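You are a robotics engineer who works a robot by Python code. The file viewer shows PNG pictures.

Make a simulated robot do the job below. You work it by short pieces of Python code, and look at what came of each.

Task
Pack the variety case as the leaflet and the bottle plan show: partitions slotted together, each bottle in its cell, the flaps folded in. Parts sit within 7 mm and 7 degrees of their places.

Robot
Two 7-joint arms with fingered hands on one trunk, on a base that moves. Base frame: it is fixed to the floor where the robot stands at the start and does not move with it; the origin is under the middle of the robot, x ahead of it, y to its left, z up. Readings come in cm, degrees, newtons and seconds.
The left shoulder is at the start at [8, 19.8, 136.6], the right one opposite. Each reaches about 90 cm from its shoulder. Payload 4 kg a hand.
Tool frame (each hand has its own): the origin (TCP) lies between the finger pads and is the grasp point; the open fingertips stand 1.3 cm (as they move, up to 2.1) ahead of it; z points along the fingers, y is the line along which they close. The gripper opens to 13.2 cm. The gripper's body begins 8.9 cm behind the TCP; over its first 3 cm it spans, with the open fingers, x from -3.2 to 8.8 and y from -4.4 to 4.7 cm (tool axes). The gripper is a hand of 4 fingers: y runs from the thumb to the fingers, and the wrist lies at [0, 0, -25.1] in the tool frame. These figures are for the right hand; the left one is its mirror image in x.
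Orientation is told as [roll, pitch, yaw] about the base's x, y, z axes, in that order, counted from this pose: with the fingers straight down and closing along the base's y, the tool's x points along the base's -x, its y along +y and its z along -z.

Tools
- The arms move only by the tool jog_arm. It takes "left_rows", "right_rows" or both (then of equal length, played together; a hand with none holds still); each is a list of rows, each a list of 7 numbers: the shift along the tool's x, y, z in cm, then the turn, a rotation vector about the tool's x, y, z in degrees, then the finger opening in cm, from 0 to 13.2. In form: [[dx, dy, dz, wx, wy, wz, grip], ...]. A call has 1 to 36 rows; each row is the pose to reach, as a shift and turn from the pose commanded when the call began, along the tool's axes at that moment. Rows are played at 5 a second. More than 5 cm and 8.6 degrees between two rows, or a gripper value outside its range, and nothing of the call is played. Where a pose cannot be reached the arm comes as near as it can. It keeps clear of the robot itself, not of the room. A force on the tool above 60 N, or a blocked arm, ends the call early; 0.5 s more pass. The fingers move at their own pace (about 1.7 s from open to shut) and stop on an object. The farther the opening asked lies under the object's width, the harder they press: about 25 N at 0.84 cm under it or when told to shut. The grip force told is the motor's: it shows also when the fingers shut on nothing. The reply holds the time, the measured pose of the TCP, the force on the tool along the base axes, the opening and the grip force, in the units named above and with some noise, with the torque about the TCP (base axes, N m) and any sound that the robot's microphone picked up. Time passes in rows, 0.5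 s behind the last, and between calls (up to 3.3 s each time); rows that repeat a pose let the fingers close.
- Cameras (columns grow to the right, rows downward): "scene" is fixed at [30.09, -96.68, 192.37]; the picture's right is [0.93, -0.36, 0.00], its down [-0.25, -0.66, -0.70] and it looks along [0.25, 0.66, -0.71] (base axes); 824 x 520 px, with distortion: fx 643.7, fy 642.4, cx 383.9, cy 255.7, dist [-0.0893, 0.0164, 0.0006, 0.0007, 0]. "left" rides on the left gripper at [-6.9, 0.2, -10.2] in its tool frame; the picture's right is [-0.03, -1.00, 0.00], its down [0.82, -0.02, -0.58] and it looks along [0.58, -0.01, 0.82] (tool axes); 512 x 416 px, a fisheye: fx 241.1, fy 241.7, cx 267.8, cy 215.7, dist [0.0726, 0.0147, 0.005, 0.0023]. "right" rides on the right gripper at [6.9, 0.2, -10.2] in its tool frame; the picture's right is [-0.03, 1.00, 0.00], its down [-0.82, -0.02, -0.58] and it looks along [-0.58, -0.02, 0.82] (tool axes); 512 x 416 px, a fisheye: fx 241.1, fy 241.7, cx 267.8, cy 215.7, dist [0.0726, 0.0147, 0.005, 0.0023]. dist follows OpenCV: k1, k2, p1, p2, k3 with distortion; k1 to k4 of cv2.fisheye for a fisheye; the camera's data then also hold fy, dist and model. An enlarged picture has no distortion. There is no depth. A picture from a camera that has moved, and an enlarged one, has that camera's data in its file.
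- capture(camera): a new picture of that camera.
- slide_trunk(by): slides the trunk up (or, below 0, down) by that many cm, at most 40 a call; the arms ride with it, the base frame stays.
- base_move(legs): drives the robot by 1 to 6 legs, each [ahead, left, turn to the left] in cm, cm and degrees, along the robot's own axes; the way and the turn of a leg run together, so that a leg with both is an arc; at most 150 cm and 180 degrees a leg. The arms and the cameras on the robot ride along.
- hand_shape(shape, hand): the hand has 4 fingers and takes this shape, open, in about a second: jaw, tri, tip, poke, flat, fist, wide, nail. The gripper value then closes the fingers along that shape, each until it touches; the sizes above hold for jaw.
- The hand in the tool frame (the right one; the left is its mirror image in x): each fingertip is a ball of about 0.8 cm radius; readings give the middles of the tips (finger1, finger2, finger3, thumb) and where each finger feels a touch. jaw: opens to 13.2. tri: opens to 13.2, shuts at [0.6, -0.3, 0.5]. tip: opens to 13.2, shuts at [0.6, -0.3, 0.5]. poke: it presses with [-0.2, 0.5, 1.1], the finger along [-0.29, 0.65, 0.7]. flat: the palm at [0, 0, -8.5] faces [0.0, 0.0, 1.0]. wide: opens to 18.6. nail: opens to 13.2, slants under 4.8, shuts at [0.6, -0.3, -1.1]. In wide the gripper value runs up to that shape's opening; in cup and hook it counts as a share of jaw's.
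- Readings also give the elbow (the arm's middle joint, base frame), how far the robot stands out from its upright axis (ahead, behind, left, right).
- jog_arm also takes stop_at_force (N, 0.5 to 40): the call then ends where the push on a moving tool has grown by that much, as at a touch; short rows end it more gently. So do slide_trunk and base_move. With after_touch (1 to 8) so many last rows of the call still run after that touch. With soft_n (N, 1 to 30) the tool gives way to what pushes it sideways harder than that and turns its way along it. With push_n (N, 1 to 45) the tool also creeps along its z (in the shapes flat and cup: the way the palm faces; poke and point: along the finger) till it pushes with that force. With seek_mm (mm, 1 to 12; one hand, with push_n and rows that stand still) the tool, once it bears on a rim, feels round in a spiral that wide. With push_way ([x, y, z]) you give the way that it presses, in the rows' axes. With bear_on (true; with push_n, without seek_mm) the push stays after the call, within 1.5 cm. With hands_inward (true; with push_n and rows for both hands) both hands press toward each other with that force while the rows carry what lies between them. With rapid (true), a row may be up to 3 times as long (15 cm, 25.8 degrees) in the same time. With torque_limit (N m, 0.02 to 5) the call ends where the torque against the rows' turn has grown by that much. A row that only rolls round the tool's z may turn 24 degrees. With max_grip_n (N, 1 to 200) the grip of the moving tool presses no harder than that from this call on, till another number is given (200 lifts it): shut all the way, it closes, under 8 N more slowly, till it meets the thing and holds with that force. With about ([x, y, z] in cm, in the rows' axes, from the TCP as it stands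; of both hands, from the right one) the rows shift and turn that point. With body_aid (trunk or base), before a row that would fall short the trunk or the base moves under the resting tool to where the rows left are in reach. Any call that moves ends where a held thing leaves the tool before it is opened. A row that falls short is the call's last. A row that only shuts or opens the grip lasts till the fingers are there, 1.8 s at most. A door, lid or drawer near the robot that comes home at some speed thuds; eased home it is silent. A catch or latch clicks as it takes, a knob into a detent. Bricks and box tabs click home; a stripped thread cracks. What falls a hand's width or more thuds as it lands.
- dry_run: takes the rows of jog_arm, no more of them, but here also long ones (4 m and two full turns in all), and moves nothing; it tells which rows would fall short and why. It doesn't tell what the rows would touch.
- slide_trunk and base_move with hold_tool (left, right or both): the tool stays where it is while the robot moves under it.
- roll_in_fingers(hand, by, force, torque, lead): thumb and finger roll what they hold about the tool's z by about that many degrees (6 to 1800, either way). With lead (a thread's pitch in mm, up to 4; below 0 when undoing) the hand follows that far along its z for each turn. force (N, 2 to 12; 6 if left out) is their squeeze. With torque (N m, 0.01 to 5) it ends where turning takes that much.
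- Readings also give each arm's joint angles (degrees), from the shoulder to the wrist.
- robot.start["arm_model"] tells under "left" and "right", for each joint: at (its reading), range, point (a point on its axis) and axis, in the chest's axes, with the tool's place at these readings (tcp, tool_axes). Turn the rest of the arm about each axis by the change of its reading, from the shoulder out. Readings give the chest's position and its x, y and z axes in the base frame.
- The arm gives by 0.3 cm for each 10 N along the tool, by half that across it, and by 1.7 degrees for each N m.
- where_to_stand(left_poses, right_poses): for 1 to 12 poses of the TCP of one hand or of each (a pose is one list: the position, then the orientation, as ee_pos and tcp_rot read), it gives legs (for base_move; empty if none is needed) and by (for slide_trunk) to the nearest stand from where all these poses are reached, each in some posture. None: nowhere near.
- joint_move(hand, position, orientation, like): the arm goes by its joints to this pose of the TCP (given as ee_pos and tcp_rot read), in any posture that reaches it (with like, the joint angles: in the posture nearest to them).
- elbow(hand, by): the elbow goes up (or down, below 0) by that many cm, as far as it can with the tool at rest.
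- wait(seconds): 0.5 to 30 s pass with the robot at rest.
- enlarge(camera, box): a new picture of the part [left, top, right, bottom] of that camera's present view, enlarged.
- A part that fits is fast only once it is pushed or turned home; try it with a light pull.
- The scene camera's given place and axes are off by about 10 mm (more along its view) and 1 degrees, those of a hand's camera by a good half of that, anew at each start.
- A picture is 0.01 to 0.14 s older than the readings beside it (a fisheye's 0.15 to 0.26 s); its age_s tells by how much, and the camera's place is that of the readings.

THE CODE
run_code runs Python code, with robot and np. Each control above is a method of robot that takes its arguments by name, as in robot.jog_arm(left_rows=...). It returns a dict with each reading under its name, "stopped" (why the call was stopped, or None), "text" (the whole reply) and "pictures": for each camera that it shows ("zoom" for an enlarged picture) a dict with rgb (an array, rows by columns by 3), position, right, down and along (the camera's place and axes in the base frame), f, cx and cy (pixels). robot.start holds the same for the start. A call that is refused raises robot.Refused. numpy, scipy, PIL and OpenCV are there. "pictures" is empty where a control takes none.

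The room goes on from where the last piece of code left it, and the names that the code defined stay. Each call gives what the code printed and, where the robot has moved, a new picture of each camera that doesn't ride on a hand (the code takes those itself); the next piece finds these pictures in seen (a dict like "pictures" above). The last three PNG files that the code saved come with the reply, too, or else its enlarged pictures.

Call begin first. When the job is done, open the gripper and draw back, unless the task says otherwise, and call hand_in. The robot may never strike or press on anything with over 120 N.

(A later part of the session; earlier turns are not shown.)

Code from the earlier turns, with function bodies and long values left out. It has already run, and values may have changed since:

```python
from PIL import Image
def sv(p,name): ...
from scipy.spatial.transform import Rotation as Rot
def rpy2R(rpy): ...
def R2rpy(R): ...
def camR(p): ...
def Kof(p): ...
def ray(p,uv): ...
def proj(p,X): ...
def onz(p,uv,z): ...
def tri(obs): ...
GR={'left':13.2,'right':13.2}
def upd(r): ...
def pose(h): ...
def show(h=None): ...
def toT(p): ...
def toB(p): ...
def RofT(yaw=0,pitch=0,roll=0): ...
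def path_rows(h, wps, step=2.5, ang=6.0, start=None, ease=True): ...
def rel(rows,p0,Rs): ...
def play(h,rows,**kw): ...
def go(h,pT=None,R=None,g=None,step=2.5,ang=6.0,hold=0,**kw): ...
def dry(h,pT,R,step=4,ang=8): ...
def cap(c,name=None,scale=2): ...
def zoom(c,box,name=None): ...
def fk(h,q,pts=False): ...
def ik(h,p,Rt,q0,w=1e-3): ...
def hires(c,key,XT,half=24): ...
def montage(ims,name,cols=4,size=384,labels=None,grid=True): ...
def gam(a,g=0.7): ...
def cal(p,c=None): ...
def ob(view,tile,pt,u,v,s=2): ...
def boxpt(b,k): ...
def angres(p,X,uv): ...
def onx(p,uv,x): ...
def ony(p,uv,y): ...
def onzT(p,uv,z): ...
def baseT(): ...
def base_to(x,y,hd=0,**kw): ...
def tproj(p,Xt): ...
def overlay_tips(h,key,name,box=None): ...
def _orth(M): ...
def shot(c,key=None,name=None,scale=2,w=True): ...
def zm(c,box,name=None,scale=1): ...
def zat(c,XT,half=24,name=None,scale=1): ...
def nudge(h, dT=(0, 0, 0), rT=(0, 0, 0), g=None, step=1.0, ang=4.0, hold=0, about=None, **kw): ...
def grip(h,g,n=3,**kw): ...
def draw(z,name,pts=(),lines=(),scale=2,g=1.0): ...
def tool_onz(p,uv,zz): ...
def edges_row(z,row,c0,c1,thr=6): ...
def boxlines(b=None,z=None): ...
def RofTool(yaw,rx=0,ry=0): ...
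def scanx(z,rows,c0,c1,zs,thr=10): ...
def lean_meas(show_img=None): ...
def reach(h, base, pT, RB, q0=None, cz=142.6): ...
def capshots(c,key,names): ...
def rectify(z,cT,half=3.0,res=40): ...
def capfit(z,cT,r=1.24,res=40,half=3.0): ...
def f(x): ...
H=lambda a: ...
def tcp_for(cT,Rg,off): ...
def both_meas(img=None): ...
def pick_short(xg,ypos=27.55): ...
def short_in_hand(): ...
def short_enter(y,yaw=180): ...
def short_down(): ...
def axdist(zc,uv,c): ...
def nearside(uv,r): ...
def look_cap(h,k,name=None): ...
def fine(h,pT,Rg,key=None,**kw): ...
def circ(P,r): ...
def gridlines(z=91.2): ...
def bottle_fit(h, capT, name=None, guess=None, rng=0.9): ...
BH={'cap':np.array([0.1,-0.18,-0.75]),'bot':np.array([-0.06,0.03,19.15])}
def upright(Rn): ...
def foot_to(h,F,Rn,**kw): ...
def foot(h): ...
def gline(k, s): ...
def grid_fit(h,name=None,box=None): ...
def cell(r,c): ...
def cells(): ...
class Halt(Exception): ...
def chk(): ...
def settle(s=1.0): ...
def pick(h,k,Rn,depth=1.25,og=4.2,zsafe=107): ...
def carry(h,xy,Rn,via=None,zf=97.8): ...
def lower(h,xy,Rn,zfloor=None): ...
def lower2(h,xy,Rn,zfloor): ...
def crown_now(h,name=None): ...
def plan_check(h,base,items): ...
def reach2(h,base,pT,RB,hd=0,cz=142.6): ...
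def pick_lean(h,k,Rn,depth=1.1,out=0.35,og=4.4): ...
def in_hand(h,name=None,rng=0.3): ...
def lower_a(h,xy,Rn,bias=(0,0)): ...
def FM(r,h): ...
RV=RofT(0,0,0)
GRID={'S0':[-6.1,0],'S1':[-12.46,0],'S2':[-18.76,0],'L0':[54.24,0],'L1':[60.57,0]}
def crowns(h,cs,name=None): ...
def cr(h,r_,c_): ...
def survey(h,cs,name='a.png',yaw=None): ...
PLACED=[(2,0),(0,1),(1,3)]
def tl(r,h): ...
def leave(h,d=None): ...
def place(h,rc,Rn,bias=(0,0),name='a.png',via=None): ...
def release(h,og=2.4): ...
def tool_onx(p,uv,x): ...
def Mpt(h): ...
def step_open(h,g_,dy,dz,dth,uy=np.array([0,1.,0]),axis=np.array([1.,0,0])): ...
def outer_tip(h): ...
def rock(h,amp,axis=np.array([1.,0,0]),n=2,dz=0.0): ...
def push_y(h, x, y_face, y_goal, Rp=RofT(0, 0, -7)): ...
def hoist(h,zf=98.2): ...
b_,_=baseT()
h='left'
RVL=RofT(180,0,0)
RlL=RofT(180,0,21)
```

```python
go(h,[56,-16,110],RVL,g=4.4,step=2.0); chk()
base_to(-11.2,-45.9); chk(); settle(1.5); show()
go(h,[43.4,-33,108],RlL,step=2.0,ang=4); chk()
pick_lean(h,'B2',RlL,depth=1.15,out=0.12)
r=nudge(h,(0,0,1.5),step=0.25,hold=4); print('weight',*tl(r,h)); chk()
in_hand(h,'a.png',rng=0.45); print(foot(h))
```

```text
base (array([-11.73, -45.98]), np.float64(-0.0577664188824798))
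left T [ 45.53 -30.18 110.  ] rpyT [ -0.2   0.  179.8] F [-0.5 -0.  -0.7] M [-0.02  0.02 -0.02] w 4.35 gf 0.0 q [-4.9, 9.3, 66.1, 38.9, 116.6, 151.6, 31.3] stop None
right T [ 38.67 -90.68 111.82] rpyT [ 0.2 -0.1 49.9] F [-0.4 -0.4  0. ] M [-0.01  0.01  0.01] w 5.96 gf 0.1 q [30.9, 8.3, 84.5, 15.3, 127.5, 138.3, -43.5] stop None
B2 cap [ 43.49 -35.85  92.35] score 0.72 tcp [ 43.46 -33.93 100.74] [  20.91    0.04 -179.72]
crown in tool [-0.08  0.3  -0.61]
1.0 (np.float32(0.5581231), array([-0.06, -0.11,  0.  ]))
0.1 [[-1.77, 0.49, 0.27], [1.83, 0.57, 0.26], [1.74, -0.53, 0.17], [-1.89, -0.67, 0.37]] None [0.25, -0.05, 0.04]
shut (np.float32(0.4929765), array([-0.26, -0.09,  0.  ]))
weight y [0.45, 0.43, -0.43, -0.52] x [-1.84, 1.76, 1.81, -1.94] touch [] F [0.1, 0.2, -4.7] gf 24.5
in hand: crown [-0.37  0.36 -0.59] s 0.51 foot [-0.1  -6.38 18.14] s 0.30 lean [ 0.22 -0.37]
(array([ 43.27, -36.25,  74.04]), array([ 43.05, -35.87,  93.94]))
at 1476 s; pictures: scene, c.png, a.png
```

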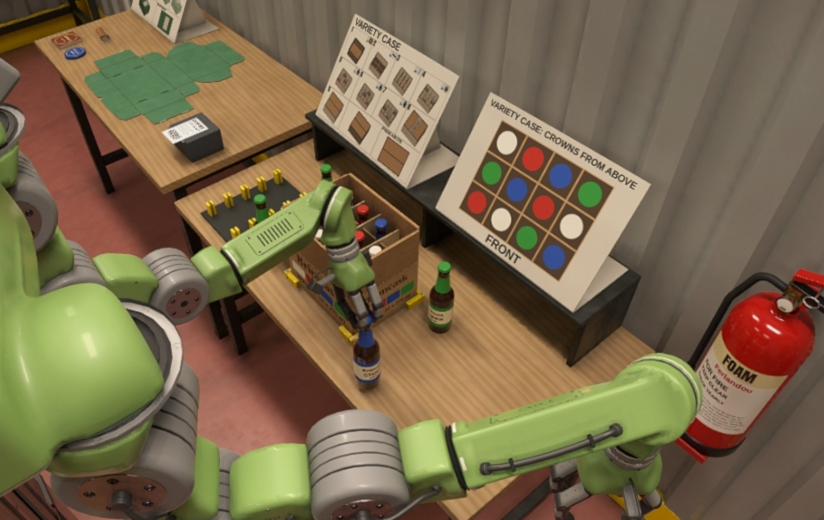

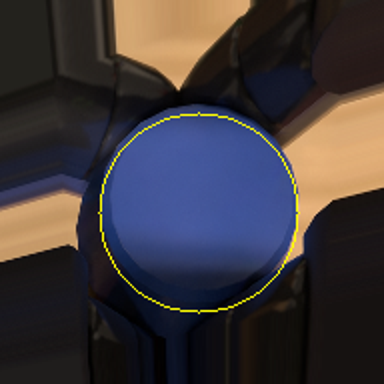

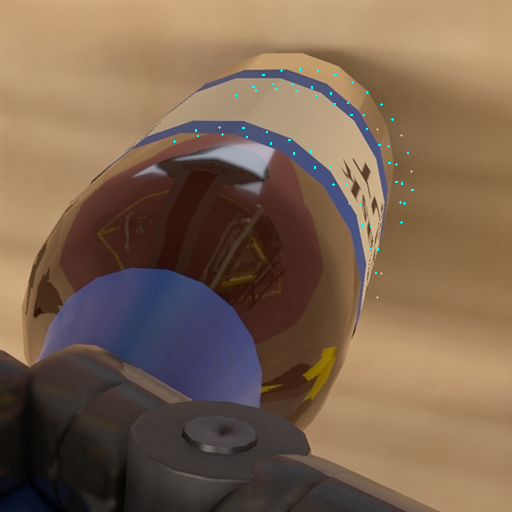

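```python
BH['cap']=np.array([-0.1,0.38,-0.6])
def in_hand2(h,name=None,rng=0.3):
    p=shot(h); P,Rt=p['tcp']; Xc=toT(P+Rt@BH['cap'])
    F,s2,im=bottle_fit(h,Xc,None,guess=(toT(P+Rt@BH['bot'])-Xc)[:2],rng=rng); BH['bot']=(toB(F)-P)@Rt
    print('in hand: foot',BH['bot'],'s %.2f'%s2,'lean',(F-Xc)[:2])
    if name: Image.fromarray(im).save(name)
    return s2
in_hand2(h,'a.png',rng=1.5); print(foot(h)); p=shot(h,'x','b.png')
```

```text
in hand: foot [-0.43 -5.93 18.29] s 0.81 lean [-0.38 -0.83]
(array([ 42.94, -36.73,  74.06]), array([ 43.32, -35.9 ,  93.96]))
at 1477 s; pictures: scene, a.png, b.png
```

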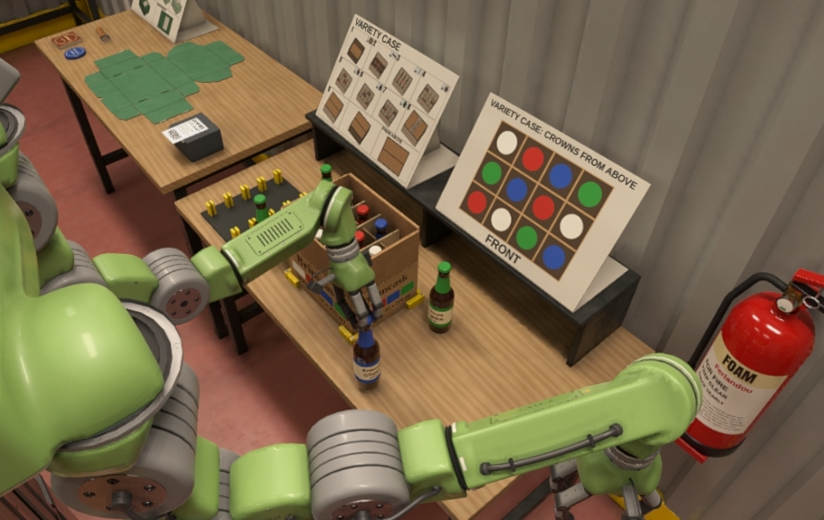

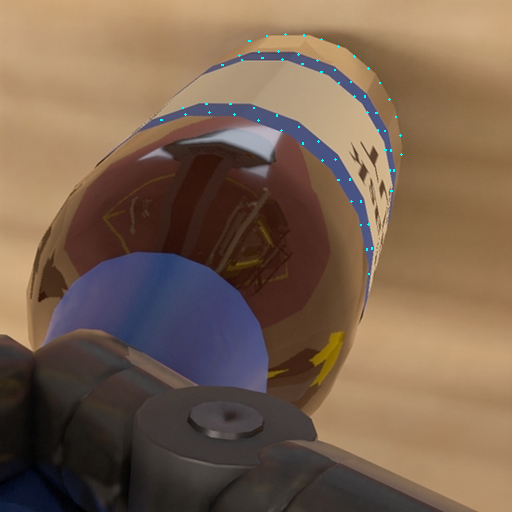

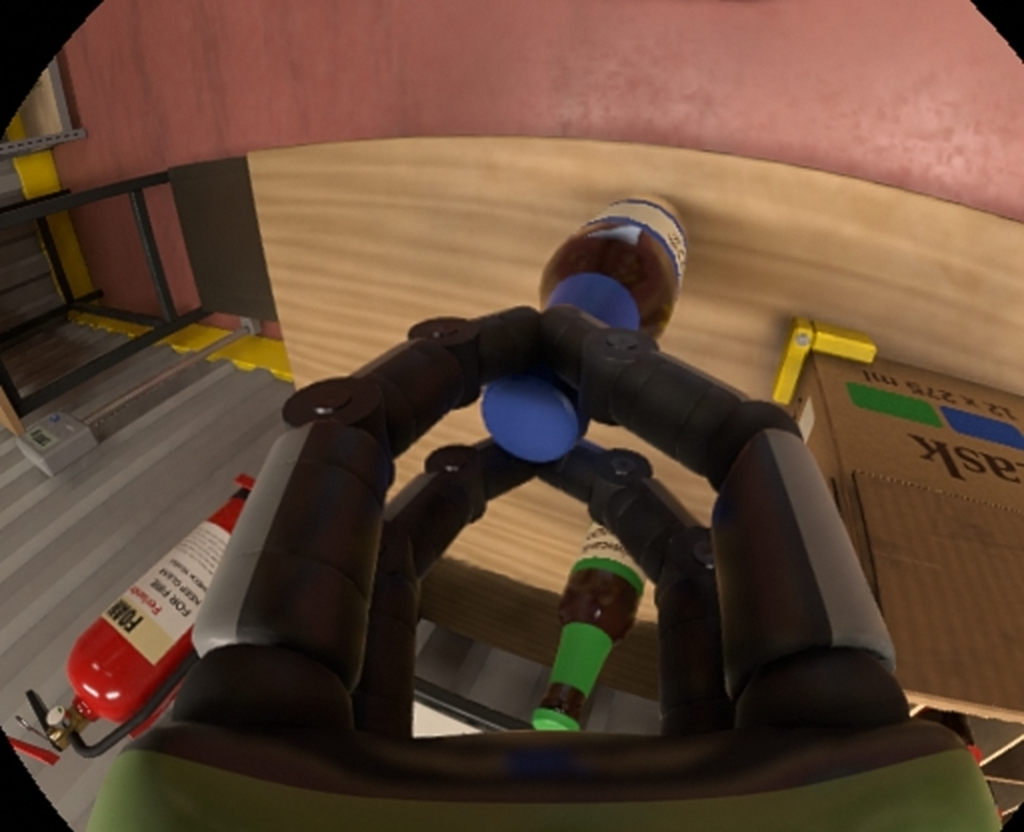

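```python
hoist(h,98.0)
base_to(-3.5,-31.7); chk(); settle(1.5); show(h)
xy,sz=cell(0,3); print(xy,sz)
carry(h,xy,RlL,zf=97.6); show(h)
s_=in_hand2(h,None,rng=0.6)
if s_<0.6: raise Halt('fit')
lower_a(h,xy,RlL,bias=(0.3,0.3))
s_=in_hand2(h,'a.png',rng=0.4); print(foot(h))
if s_<0.6: raise Halt('fit')
foot_to(h,np.r_[xy,91.6],RlL,step=0.1,stop_at_force=3); chk()
nudge(h,(0,0,-3),step=0.15,stop_at_force=3); chk()
nudge(h,(0,0,-10),step=0.4,stop_at_force=3.5); chk(); show(h)
p=shot(h,'x','b.png'); print(foot(h),Mpt(h))
```

```text
base (array([ -3.34, -31.27]), np.float64(-0.02153116682133316))
left T [ 51.02 -21.48 117.17] rpyT [  21.2    0.  -179.7] F [-0.1  0.6 -5.1] M [ 0.03 -0.03  0.02] w 0.0 gf 25.0 q [-0.6, 4.0, 82.1, 33.1, 134.9, 158.3, 33.1] stop None
[ 51.09 -21.73] [5.93 6.1 ]
left T [ 51.57 -20.6  116.78] rpyT [  21.3   -0.1 -179.6] F [ 0.5  0.3 -5. ] M [ 0.02 -0.03  0.01] w 0.0 gf 25.1 q [0.6, 5.3, 80.6, 32.6, 135.5, 157.6, 32.4] stop None
in hand: foot [-0.55 -6.04 18.26] s 0.81 lean [-0.45 -0.86]
at mouth (array([ 51.11, -21.62,  91.88]), array([ 51.1 , -21.69, 111.8 ]))
in hand: foot [-0.58 -5.65 18.36] s 0.52 lean [-0.03 -0.33]
(array([ 51.07, -22.02,  91.9 ]), array([ 51.1 , -21.68, 111.8 ]))
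Traceback (most recent call last):
  File "code147", line 9, in <module>
    if s_<0.6: raise Halt('fit')
               ^^^^^^^^^^^^^^^^^
Halt: fit
at 1496 s; pictures: scene, a.png
```

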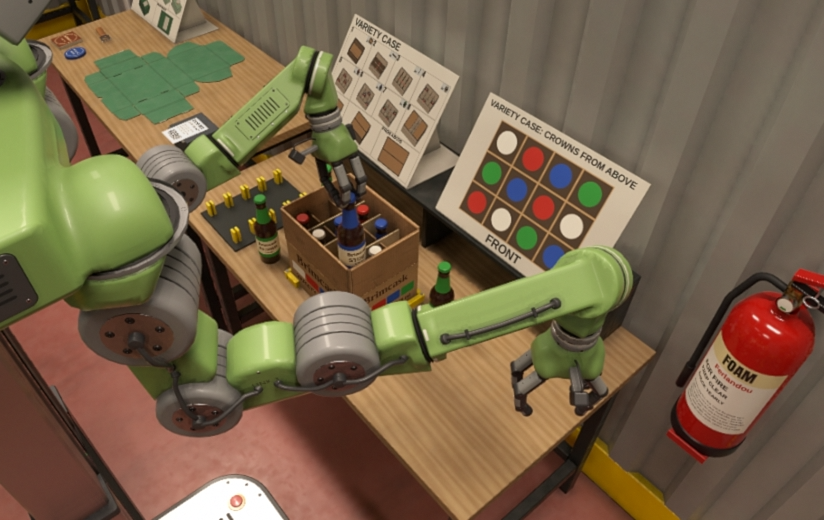

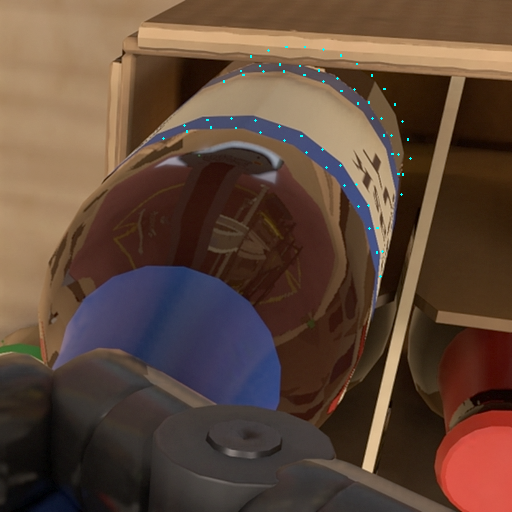

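```python
s_=in_hand2(h,'a.png',rng=0.8); print(foot(h)); r=settle(0.8); print(*tl(r,h),FM(r,h)[1]); show(h)
p=shot(h,'x','b.png'); print(crown_now(h,'c.png'))
```

```text
in hand: foot [-0.6  -5.52 18.4 ] s 0.75 lean [-0.05 -0.47]
(array([ 51.05, -22.16,  91.91]), array([ 51.1 , -21.68, 111.81]))
y [0.45, 0.43, -0.43, -0.52] x [-1.84, 1.76, 1.81, -1.94] touch [] F [-0.3, -0.2, -4.8] gf 25.1 [ 0.02  0.   -0.03]
left T [ 51.15 -21.57 111.11] rpyT [ 18.6   1.3 179.9] F [-1.  -0.4 -4.3] M [ 0.02  0.   -0.03] w 0.0 gf 25.1 q [-2.0, 0.3, 73.3, 42.0, 140.9, 146.8, 40.6] stop None
(array([ 50.79, -21.6 , 111.81]), np.float32(0.52503127), array([-0.31,  0.09,  0.  ]))
at 1499 s; pictures: scene, a.png, b.png, c.png
```

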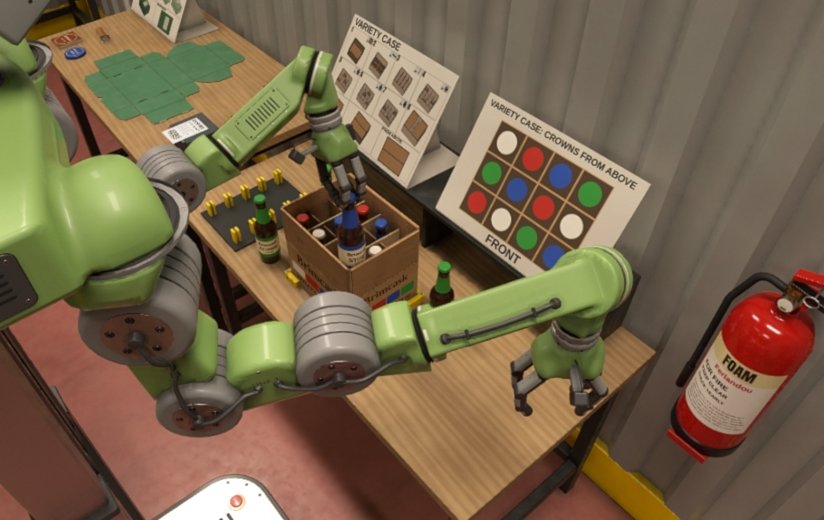

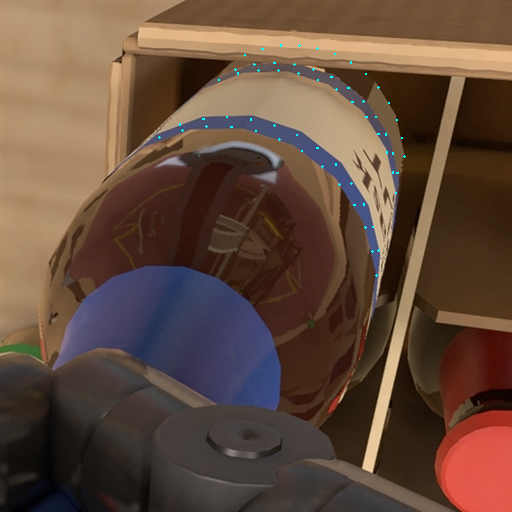

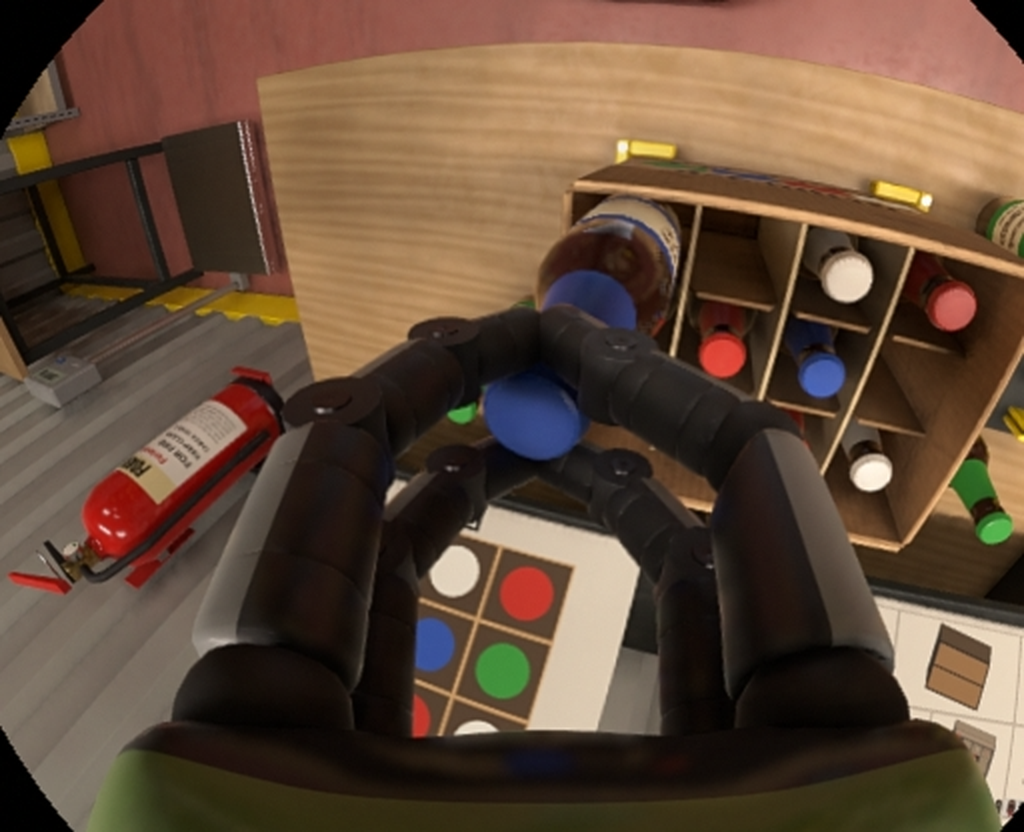

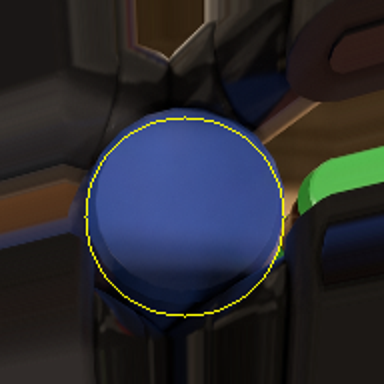

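```python
nudge(h,(0,0.03,0),(-0.8,0,0),about=Mpt(h),step=0.2,ang=0.3)
nudge(h,(0,0,-3),step=0.15,stop_at_force=3); chk(); show(h)
nudge(h,(0,0,-10),step=0.4,stop_at_force=3.5); chk(); show(h)
r=settle(0.8); print(*tl(r,h))
p=shot(h,'x','b.png'); print(foot(h),Mpt(h))
```

```text
left T [ 51.16 -21.49 108.13] rpyT [ 19.1   1.4 179.8] F [-0.6 -0.6 -4.4] M [ 0.03 -0.02  0.  ] w 0.0 gf 25.2 q [-1.6, -0.4, 68.0, 45.4, 145.2, 141.8, 43.5] stop None
left T [ 51.37 -21.51  98.2 ] rpyT [ 19.1   1.4 179.8] F [ 0.3 -0.2 -4.2] M [ 0.04 -0.    0.03] w 0.0 gf 25.1 q [-1.7, 0.6, 52.3, 49.1, 156.5, 123.5, 52.0] stop None
y [0.45, 0.43, -0.43, -0.52] x [-1.84, 1.76, 1.81, -1.94] touch [] F [-0.0, 0.1, -4.7] gf 25.2
(array([ 51.1 , -22.29,  78.96]), array([ 51.15, -21.63,  98.85])) [ 51.28 -21.61  97.74]
at 1510 s; pictures: scene, b.png
```

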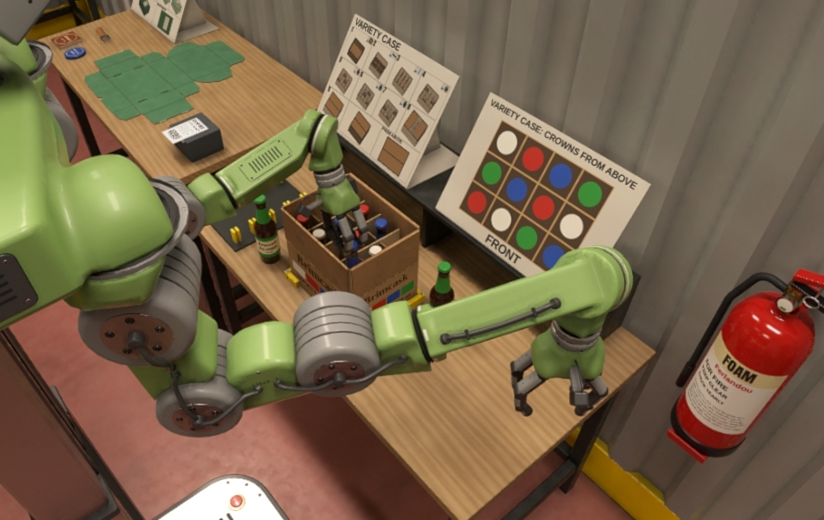

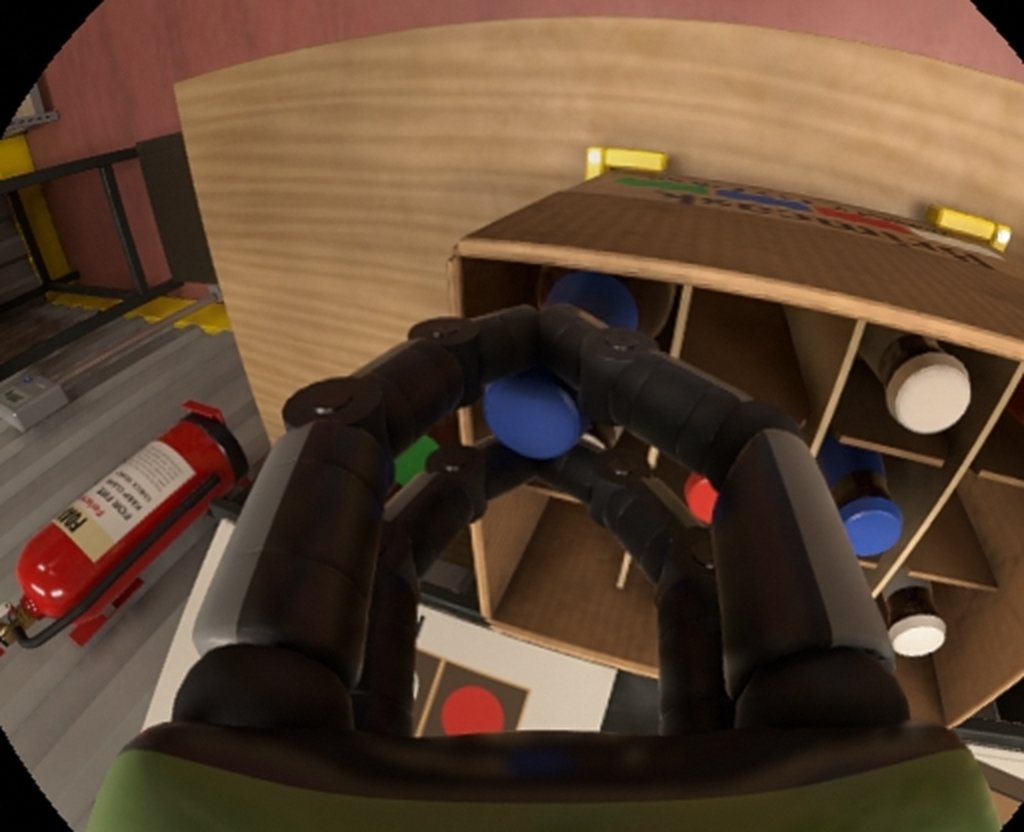

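```python
r=nudge(h,(-0.05,-0.08,-4.7),step=0.2,stop_at_force=3); show(h); chk()
r=settle(0.6); print(tl(r,h)); shot(h); print(Mpt(h),foot(h))
r=nudge(h,(0,0,-1.6),step=0.08,stop_at_force=3); show(h)
for i in range(8):
    r=nudge(h,(0,0,-0.05),step=0.1,hold=4); F_=FM(r,h); shot(h,w=False); print(F_,Mpt(h))
    if F_[0][2]>-2.5: break
p=shot(h,'x','b.png'); print(outer_tip(h))
```

```text
left T [ 51.05 -21.75  93.51] rpyT [ 19.1   1.4 179.8] F [-0.9 -0.8 -5.2] M [ 0.03 -0.03  0.  ] w 0.0 gf 25.4 q [-1.9, 2.4, 45.3, 48.2, 161.3, 114.6, 55.1] stop None
('y', [0.45, 0.43, -0.43, -0.52], 'x', [-1.84, 1.76, 1.81, -1.94], 'touch', [], 'F', [0.3, 0.4, -4.5], 'gf', 25.3)
[ 51.12 -21.9   92.98] (array([ 50.96, -22.58,  74.2 ]), array([ 51.  , -21.92,  94.09]))
STOPPED: stopped in row 15 (left hand): the force on the tool changed by as much as was asked; the commanded pose now lies on the row's line, as far along as the tool got
left T [ 51.1  -21.56  92.62] rpyT [ 19.1   1.4 179.8] F [-0.1  0.8 -5. ] M [0.05 0.02 0.01] w 0.0 gf 25.3 q [-1.9, 2.8, 43.9, 47.9, 162.2, 112.9, 55.6] stop stopped in row 15 (left hand): the force on the tool changed by as much as was asked; the commanded pose now lies on the row's line, as far along as the tool got
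(array([-0.09,  0.08, -4.53]), array([ 0.05, -0.04,  0.  ]), None) [ 51.19 -21.85  92.33]
(array([-0.03, -0.11, -4.65]), array([0.  , 0.  , 0.01]), None) [ 51.19 -21.82  92.32]
(array([ 0.18,  0.06, -4.03]), array([ 0.09, -0.05, -0.02]), None) [ 51.22 -21.91  92.19]
(array([ 0.19,  0.22, -4.51]), array([ 0.05, -0.03, -0.01]), None) [ 51.22 -21.9   92.18]
(array([ 0.05, -0.01, -3.49]), array([ 0.03, -0.02,  0.02]), None) [ 51.27 -21.88  92.16]
(array([ 0.06, -0.12, -1.54]), array([ 0.03, -0.02, -0.02]), None) [ 51.13 -21.81  92.11]
[ 51.09 -22.26  92.16]
at 1528 s; pictures: scene, b.png
```

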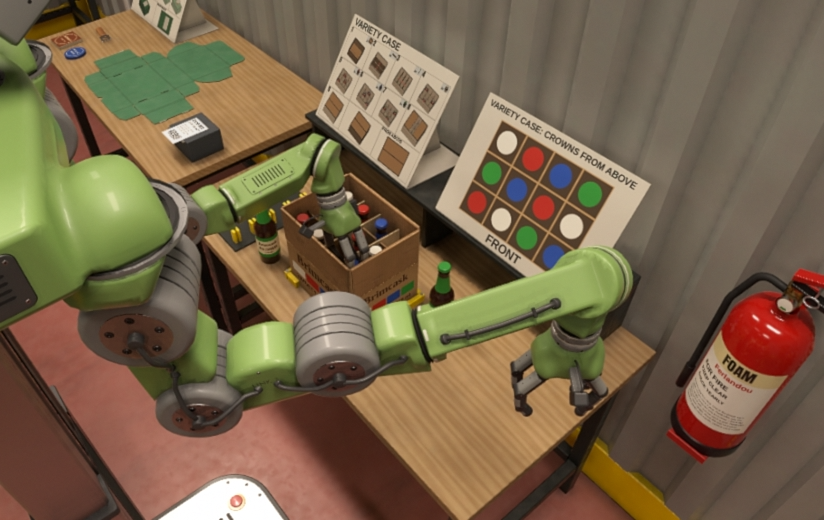

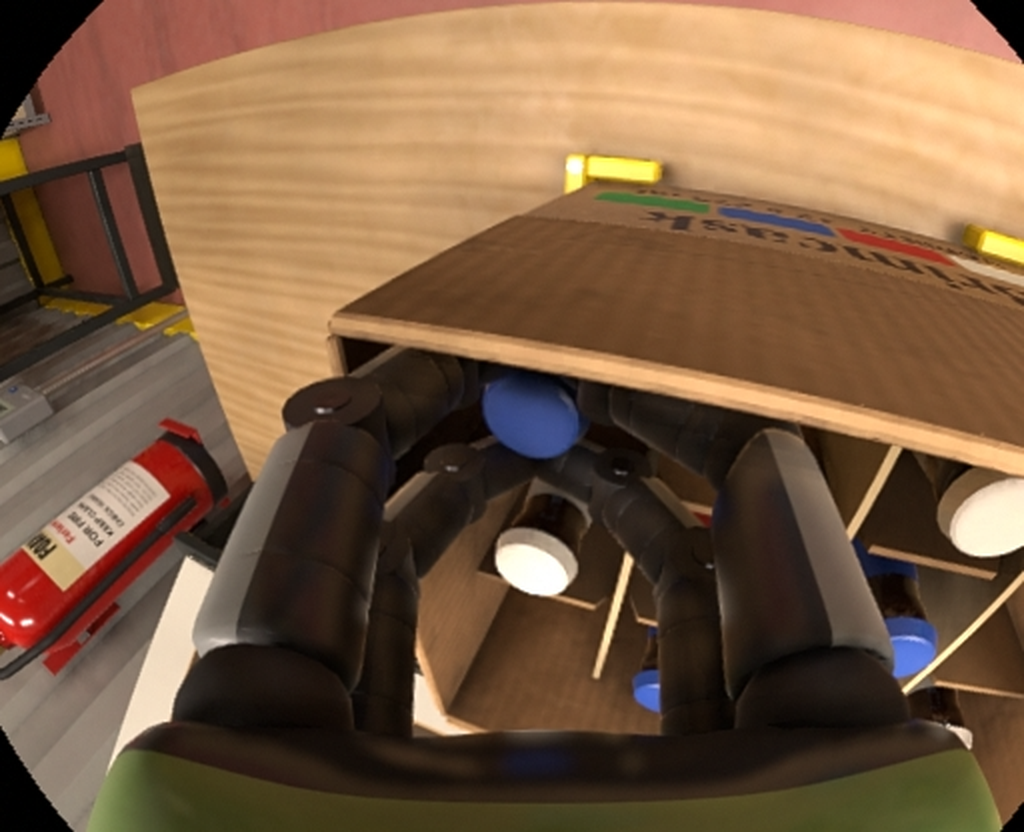

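```python
def corner_open(h,s,g_=0.7,dth=4.0,din=0.2,dz=0.1):
    # s=+1: wall toward +y. keeps the outer fingertips (nearly) in place while opening and reducing the lean
    grip(h,0.0,n=3,max_grip_n=8); r=grip(h,0.0,n=3,max_grip_n=2); print('eased',*tl(r,h)); shot(h,w=False)
    P,Rs=pose(h); t0=np.array(r[h+'_fingertips'])[:2].mean(0); t1=np.array([t0[0],0.8+g_/2,0.5]); X0=P+Rs@t0
    rv=toB(np.radians([-s*dth,0,0])); R1=Rot.from_rotvec(rv).as_matrix()@Rs; P1=X0+toB([0,-s*din,dz])-R1@t1
    rows=[list(map(float,np.r_[Rs.T@(P1-P)*a,np.degrees(Rs.T@rv)*a,g])) for a,g in [(0.3,0),(0.7,g_),(1,g_),(1,g_),(1,g_),(1,g_)]]
    r=upd(robot.jog_arm(**{h+'_rows':rows})); GR[h]=g_; shot(h)
    print('opened',*tl(r,h),'tip',outer_tip(h).round(2)); return r
def rock(h,amp,n=2,dz=0.0):
    P,Rs=pose(h); piv=toB(outer_tip(h))-P; rows=[]; seq=([0.5,1,0.5,0]*n)
    for i,a in enumerate(seq):
        rv=toB(np.radians(np.array([amp*a,0,0]))); dd=piv-Rot.from_rotvec(rv).apply(piv)+np.array([0,0,dz*(i+1)/len(seq)])
        rows.append(list(map(float,np.r_[Rs.T@dd,np.degrees(Rs.T@rv),GR[h]])))
    rows+=[rows[-1]]*3
    r=upd(robot.jog_arm(**{h+'_rows':rows})); shot(h,w=False); print(*tl(r,h)[4:],'tip',outer_tip(h).round(2)); return r
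r=corner_open(h,-1)
p=shot(h,'x','a.png')
for i in range(10):
    if not r.get(h+'_touch'): break
    r=rock(h,+4.5,dz=0.08)
    if outer_tip(h)[2]>93.5: break
p=shot(h,'x','b.png'); show(h)
```

```text
eased y [0.61, 0.71, -0.59, -0.6] x [-1.84, 1.76, 1.82, -1.96] touch [] F [-0.4, -0.2, -0.3] gf 2.6
opened y [1.25, 1.34, -1.26, -1.17] x [-1.77, 1.75, 1.84, -1.84] touch [[-1.3, 1.0, 0.4], [1.3, 1.0, 0.6], None, None] F [-0.3, -0.2, 0.2] gf 0.1 tip [ 51.13 -22.45  92.21]
touch [[-1.3, 1.0, 0.5], [1.4, 0.9, 0.4], None, None] F [-0.3, -0.2, -1.2] gf 0.1 tip [ 51.14 -22.37  92.33]
touch [[-1.2, 0.9, 0.5], [1.2, 0.9, 0.5], None, None] F [-0.4, -0.3, -1.6] gf 0.0 tip [ 51.15 -22.46  92.37]
touch [[-1.2, 0.9, 0.5], [1.2, 1.0, 0.5], None, None] F [0.0, -0.2, 0.1] gf 0.1 tip [ 51.2  -22.31  92.52]
touch [[-1.1, 0.9, 0.5], [1.3, 0.9, 0.4], None, None] F [0.0, -0.5, -0.1] gf 0.1 tip [ 51.17 -22.32  92.52]
touch [[-1.2, 0.9, 0.6], [1.2, 0.9, 0.5], None, None] F [-0.4, -0.7, -0.1] gf 0.0 tip [ 51.18 -22.4   92.68]
touch [[-1.2, 0.9, 0.5], [1.1, 0.9, 0.5], None, None] F [0.3, -0.5, 0.3] gf 0.0 tip [ 51.09 -22.28  92.77]
touch [[-1.2, 0.9, 0.5], [1.2, 0.9, 0.6], None, None] F [0.2, -0.5, 0.2] gf 0.0 tip [ 51.23 -22.3   92.75]
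touch [[-1.3, 0.9, 0.4], [1.2, 0.9, 0.4], None, None] F [0.3, -0.7, -0.2] gf 0.1 tip [ 51.29 -22.22  92.87]
touch [[-1.1, 0.9, 0.5], [1.2, 0.9, 0.5], None, None] F [-0.3, -0.4, -0.3] gf 0.1 tip [ 51.12 -22.37  92.9 ]
touch [[-1.2, 0.9, 0.6], [1.2, 0.8, 0.6], None, None] F [0.2, -0.7, -0.4] gf 0.0 tip [ 51.14 -22.37  93.06]
left T [ 51.13 -21.07  93.37] rpyT [ 15.6   1.5 180. ] F [-0.1 -0.6 -0.1] M [ 0.    0.   -0.02] w 0.65 gf 0.1 q [-3.0, 2.6, 45.0, 48.8, 157.4, 115.0, 55.9] stop None
at 1557 s; pictures: scene, a.png, b.png
```

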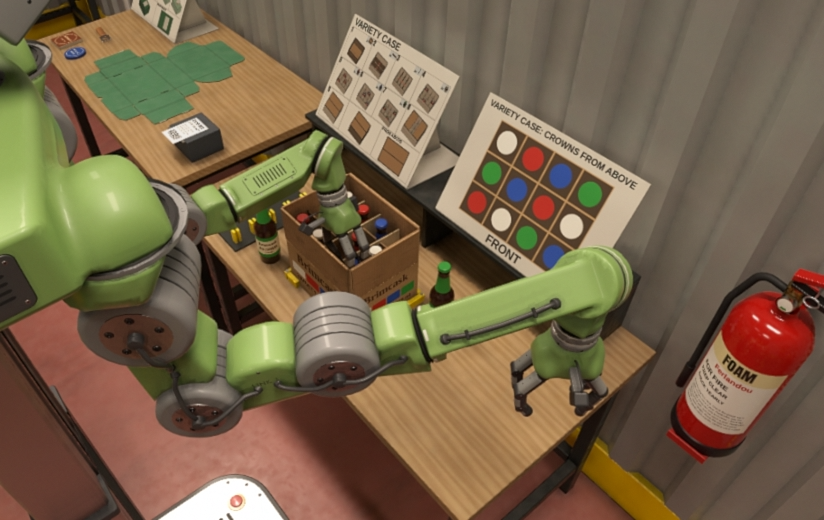

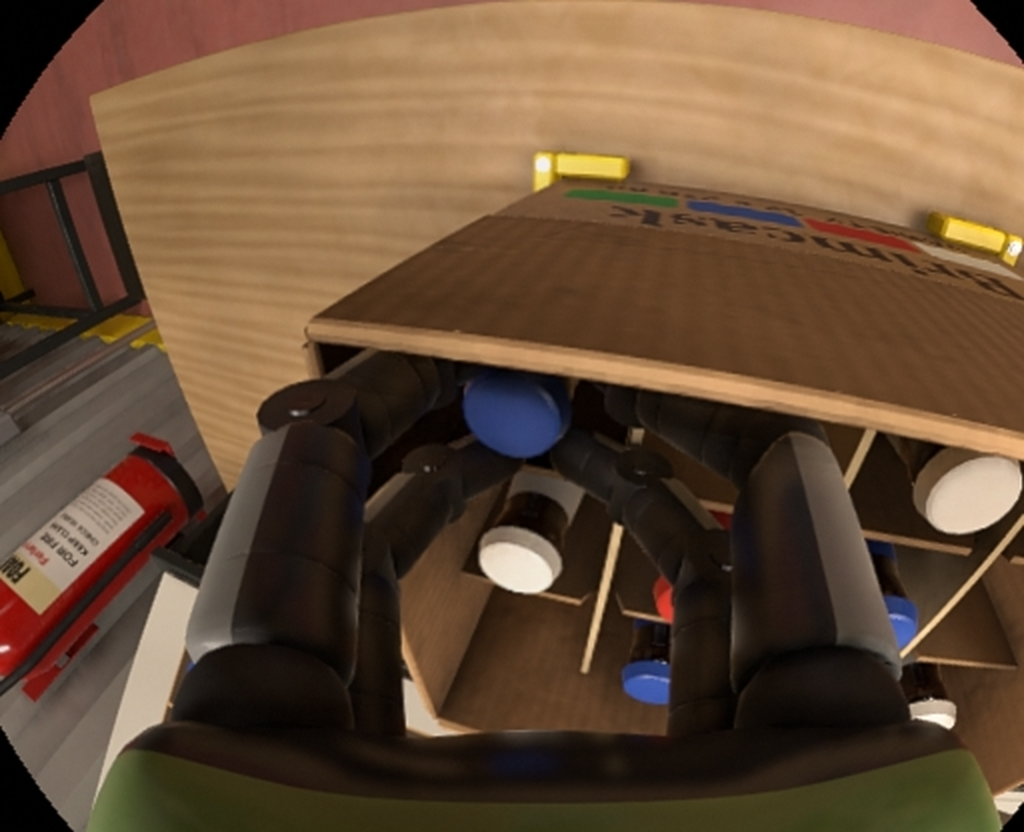

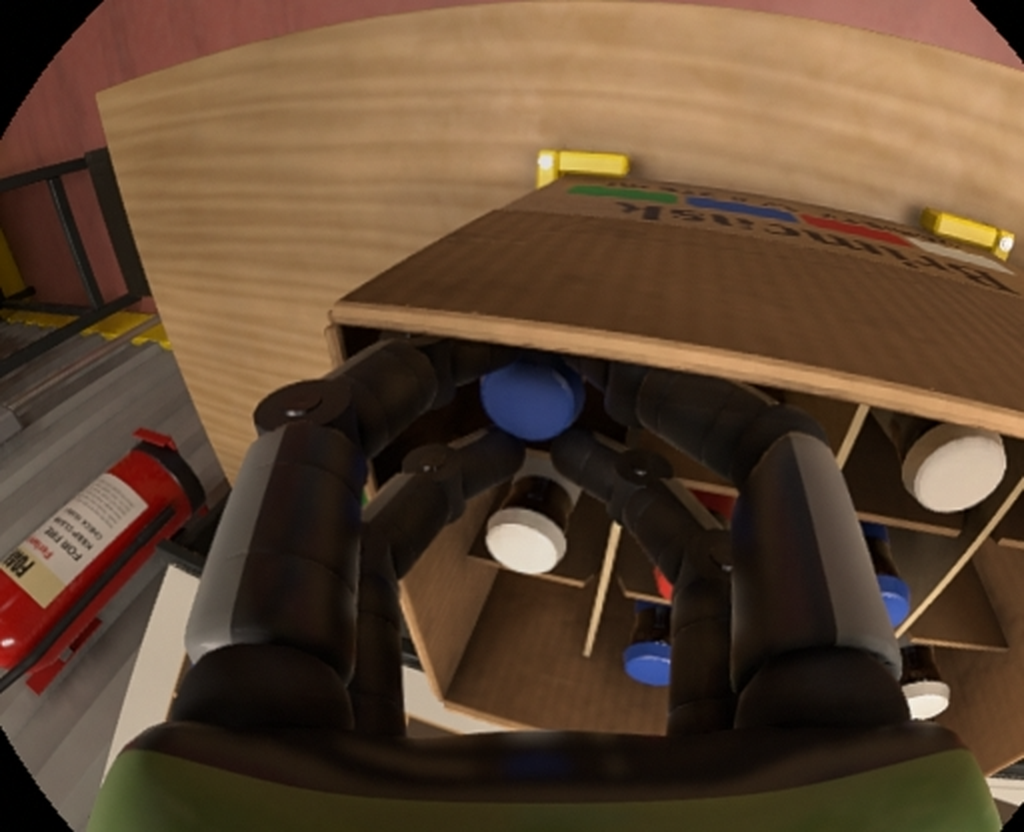

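```python
r=nudge(h,(0,-0.15,1.2),step=0.06,hold=3); print(*tl(r,h))
nudge(h,(0,0.1,2.5),step=0.25,stop_at_force=3); chk(); nudge(h,(0,0.5,9),step=1.0)
PLACED.append((0,3)); survey(h,PLACED,'a.png'); show(h)
```

```text
y [1.24, 1.08, -1.18, -1.17] x [-1.79, 1.82, 1.86, -1.84] touch [] F [-0.1, 0.1, 0.1] gf 0.1
{'S0': '-0.02 -0.8deg s1.00', 'S1': '-0.05 +0.3deg s1.00', 'S2': '-0.17 -1.3deg s1.00', 'L0': '+0.03 +0.2deg s0.86', 'L1': '+0.08 -0.7deg s0.81'}
63.66 -2.99 (6.03 x 6.11) | 63.70 -9.28 (5.95 x 5.88) | 63.74 -15.66 (5.88 x 6.28) | 63.78 -21.94 (5.80 x 5.68)
57.41 -2.94 (5.87 x 6.02) | 57.44 -9.26 (5.98 x 6.00) | 57.46 -15.61 (6.08 x 6.11) | 57.49 -21.87 (6.19 x 5.82)
51.15 -2.90 (6.05 x 5.94) | 51.13 -9.23 (6.03 x 6.13) | 51.12 -15.56 (6.00 x 5.93) | 51.11 -21.80 (5.98 x 5.96)
(2, 0) [63.64 -3.21 92.85] off [-0.04 -0.26] s 0.75
(0, 1) [51.14 -9.66 92.85] off [ 0.04 -0.46] s 0.83
(1, 3) [ 57.51 -21.79  92.85] off [ 0.11 -0.04] s 0.80
(2, 1) [63.72 -9.34 92.85] off [ 0.04 -0.14] s 0.75
(1, 2) [ 57.51 -15.64  92.85] off [ 0.11 -0.14] s 0.74
(0, 0) [51.26 -3.04 92.85] off [ 0.16 -0.09] s 0.67
(2, 2) [ 63.94 -15.74  92.85] off [ 0.26 -0.24] s 0.76
(1, 1) [57.39 -9.21 92.85] off [-0.01 -0.01] s 0.77
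(0, 3) [ 51.29 -21.91  92.85] off [ 0.19 -0.16] s 0.67
left T [ 58.   -12.44 107.07] rpyT [   0.3   -0.4 -179.8] F [ 0.2 -1.1  0.1] M [-0.02  0.02  0.02] w 13.14 gf 0.0 q [-0.3, 22.3, 53.2, 31.1, 129.1, 136.1, 39.3] stop None
at 1570 s; pictures: scene, a.png
```

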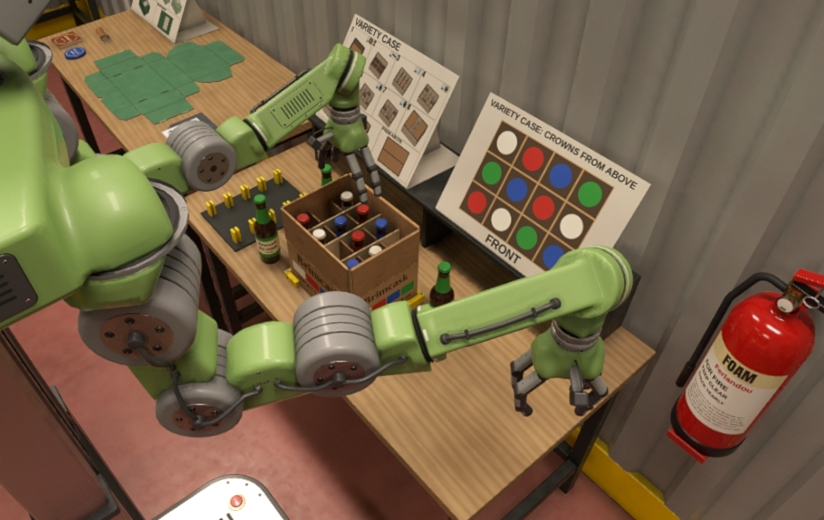

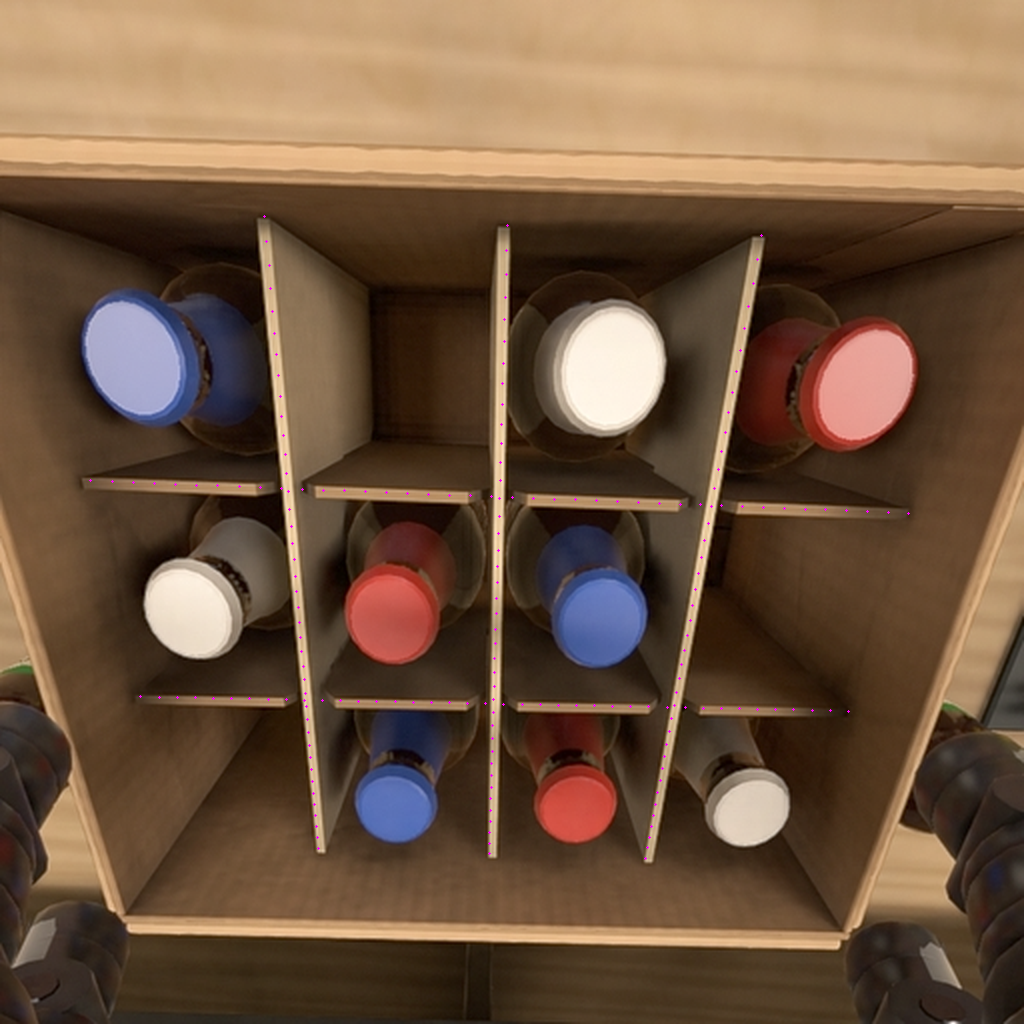

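```python
base_to(5,-34); chk(); settle(1.5)
Rp=RofT(180,0,-15); off=toT(Rp@np.array([0,7.4,0.5])); print(off)
go(h,np.array([63.8,-20.8,100])-off,Rp,g=13.2,step=1.2); chk(); settle(0.6)
fine(h,np.array([63.8,-20.8,96.8])-off,Rp,step=0.5,stop_at_force=3); chk()
fine(h,np.array([63.8,-20.8,93.0])-off,Rp,step=0.3,stop_at_force=3); chk()
fine(h,np.array([63.8,-20.5,90.3])-off,Rp,step=0.2,stop_at_force=3); chk()
p=shot(h,'x','b.png'); P,Rt=p['tcp']; print([toT(P+Rt@t) for t in p['tips']])
t_=outer_tip(h); r=nudge(h,(0,-19.55-t_[1],0),step=0.08,hold=3); shot(h); print(*tl(r,h)[4:],outer_tip(h))
nudge(h,(0,-1.2,0),step=0.2); shot(h); t_=outer_tip(h)
r=nudge(h,(63.2-t_[0],0,0),step=0.08,hold=3); shot(h); print(*tl(r,h)[4:],outer_tip(h))
nudge(h,(0.5,0,0),step=0.15); nudge(h,(0,0,7),step=0.5,stop_at_force=3); chk()
survey(h,PLACED,'a.png'); show(h)
```

```text
base (array([  5.58, -34.03]), np.float64(-0.052351895721454156))
[-0.   -7.02 -2.4 ]
[array([ 62.05, -20.48,  90.42]), array([ 65.69, -20.46,  90.29]), array([65.69, -6.1 , 94.07]), array([62.12, -6.17, 94.19])]
touch [] F [0.3, 0.2, 0.2] gf 0.1 [ 63.8  -19.69  90.41]
touch [] F [0.4, 0.4, 0.0] gf 0.0 [ 63.18 -20.87  90.46]
{'S0': '+0.15 -0.8deg s1.00', 'S1': '+0.13 +0.3deg s1.00', 'S2': '+0.00 -1.3deg s1.00', 'L0': '-0.05 +0.2deg s0.85', 'L1': '+0.03 -0.4deg s0.81'}
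63.67 -2.90 (6.02 x 5.94) | 63.69 -9.11 (5.98 x 5.88) | 63.71 -15.49 (5.95 x 6.28) | 63.73 -21.85 (5.91 x 5.85)
57.38 -2.85 (5.96 x 5.85) | 57.38 -9.08 (6.02 x 6.00) | 57.39 -15.44 (6.09 x 6.11) | 57.40 -21.79 (6.15 x 5.99)
51.11 -2.81 (5.98 x 5.76) | 51.10 -9.06 (5.95 x 6.13) | 51.08 -15.39 (5.93 x 5.93) | 51.07 -21.71 (5.90 x 6.13)
(2, 0) [63.62 -3.04 92.85] off [-0.06 -0.09] s 0.75
(0, 1) [51.06 -9.49 92.85] off [-0.04 -0.29] s 0.84
(1, 3) [ 57.44 -21.61  92.85] off [0.04 0.14] s 0.80
(2, 1) [63.67 -9.19 92.85] off [-0.01  0.01] s 0.75
(1, 2) [ 57.41 -15.49  92.85] off [0.01 0.01] s 0.74
(0, 0) [51.21 -2.84 92.85] off [0.11 0.11] s 0.68
(2, 2) [ 63.87 -15.59  92.85] off [ 0.19 -0.09] s 0.75
(1, 1) [57.31 -9.04 92.85] off [-0.09  0.16] s 0.77
(0, 3) [ 51.16 -21.79  92.85] off [ 0.06 -0.04] s 0.66
left T [ 57.84 -12.18 107.06] rpyT [  0.   -0.1 179.5] F [-0.1  0.1 -0.8] M [-0.05  0.01  0.  ] w 13.13 gf 0.1 q [2.5, -5.4, 75.5, 41.9, 121.4, 146.1, 28.4] stop None
at 1602 s; pictures: scene, b.png, a.png
```

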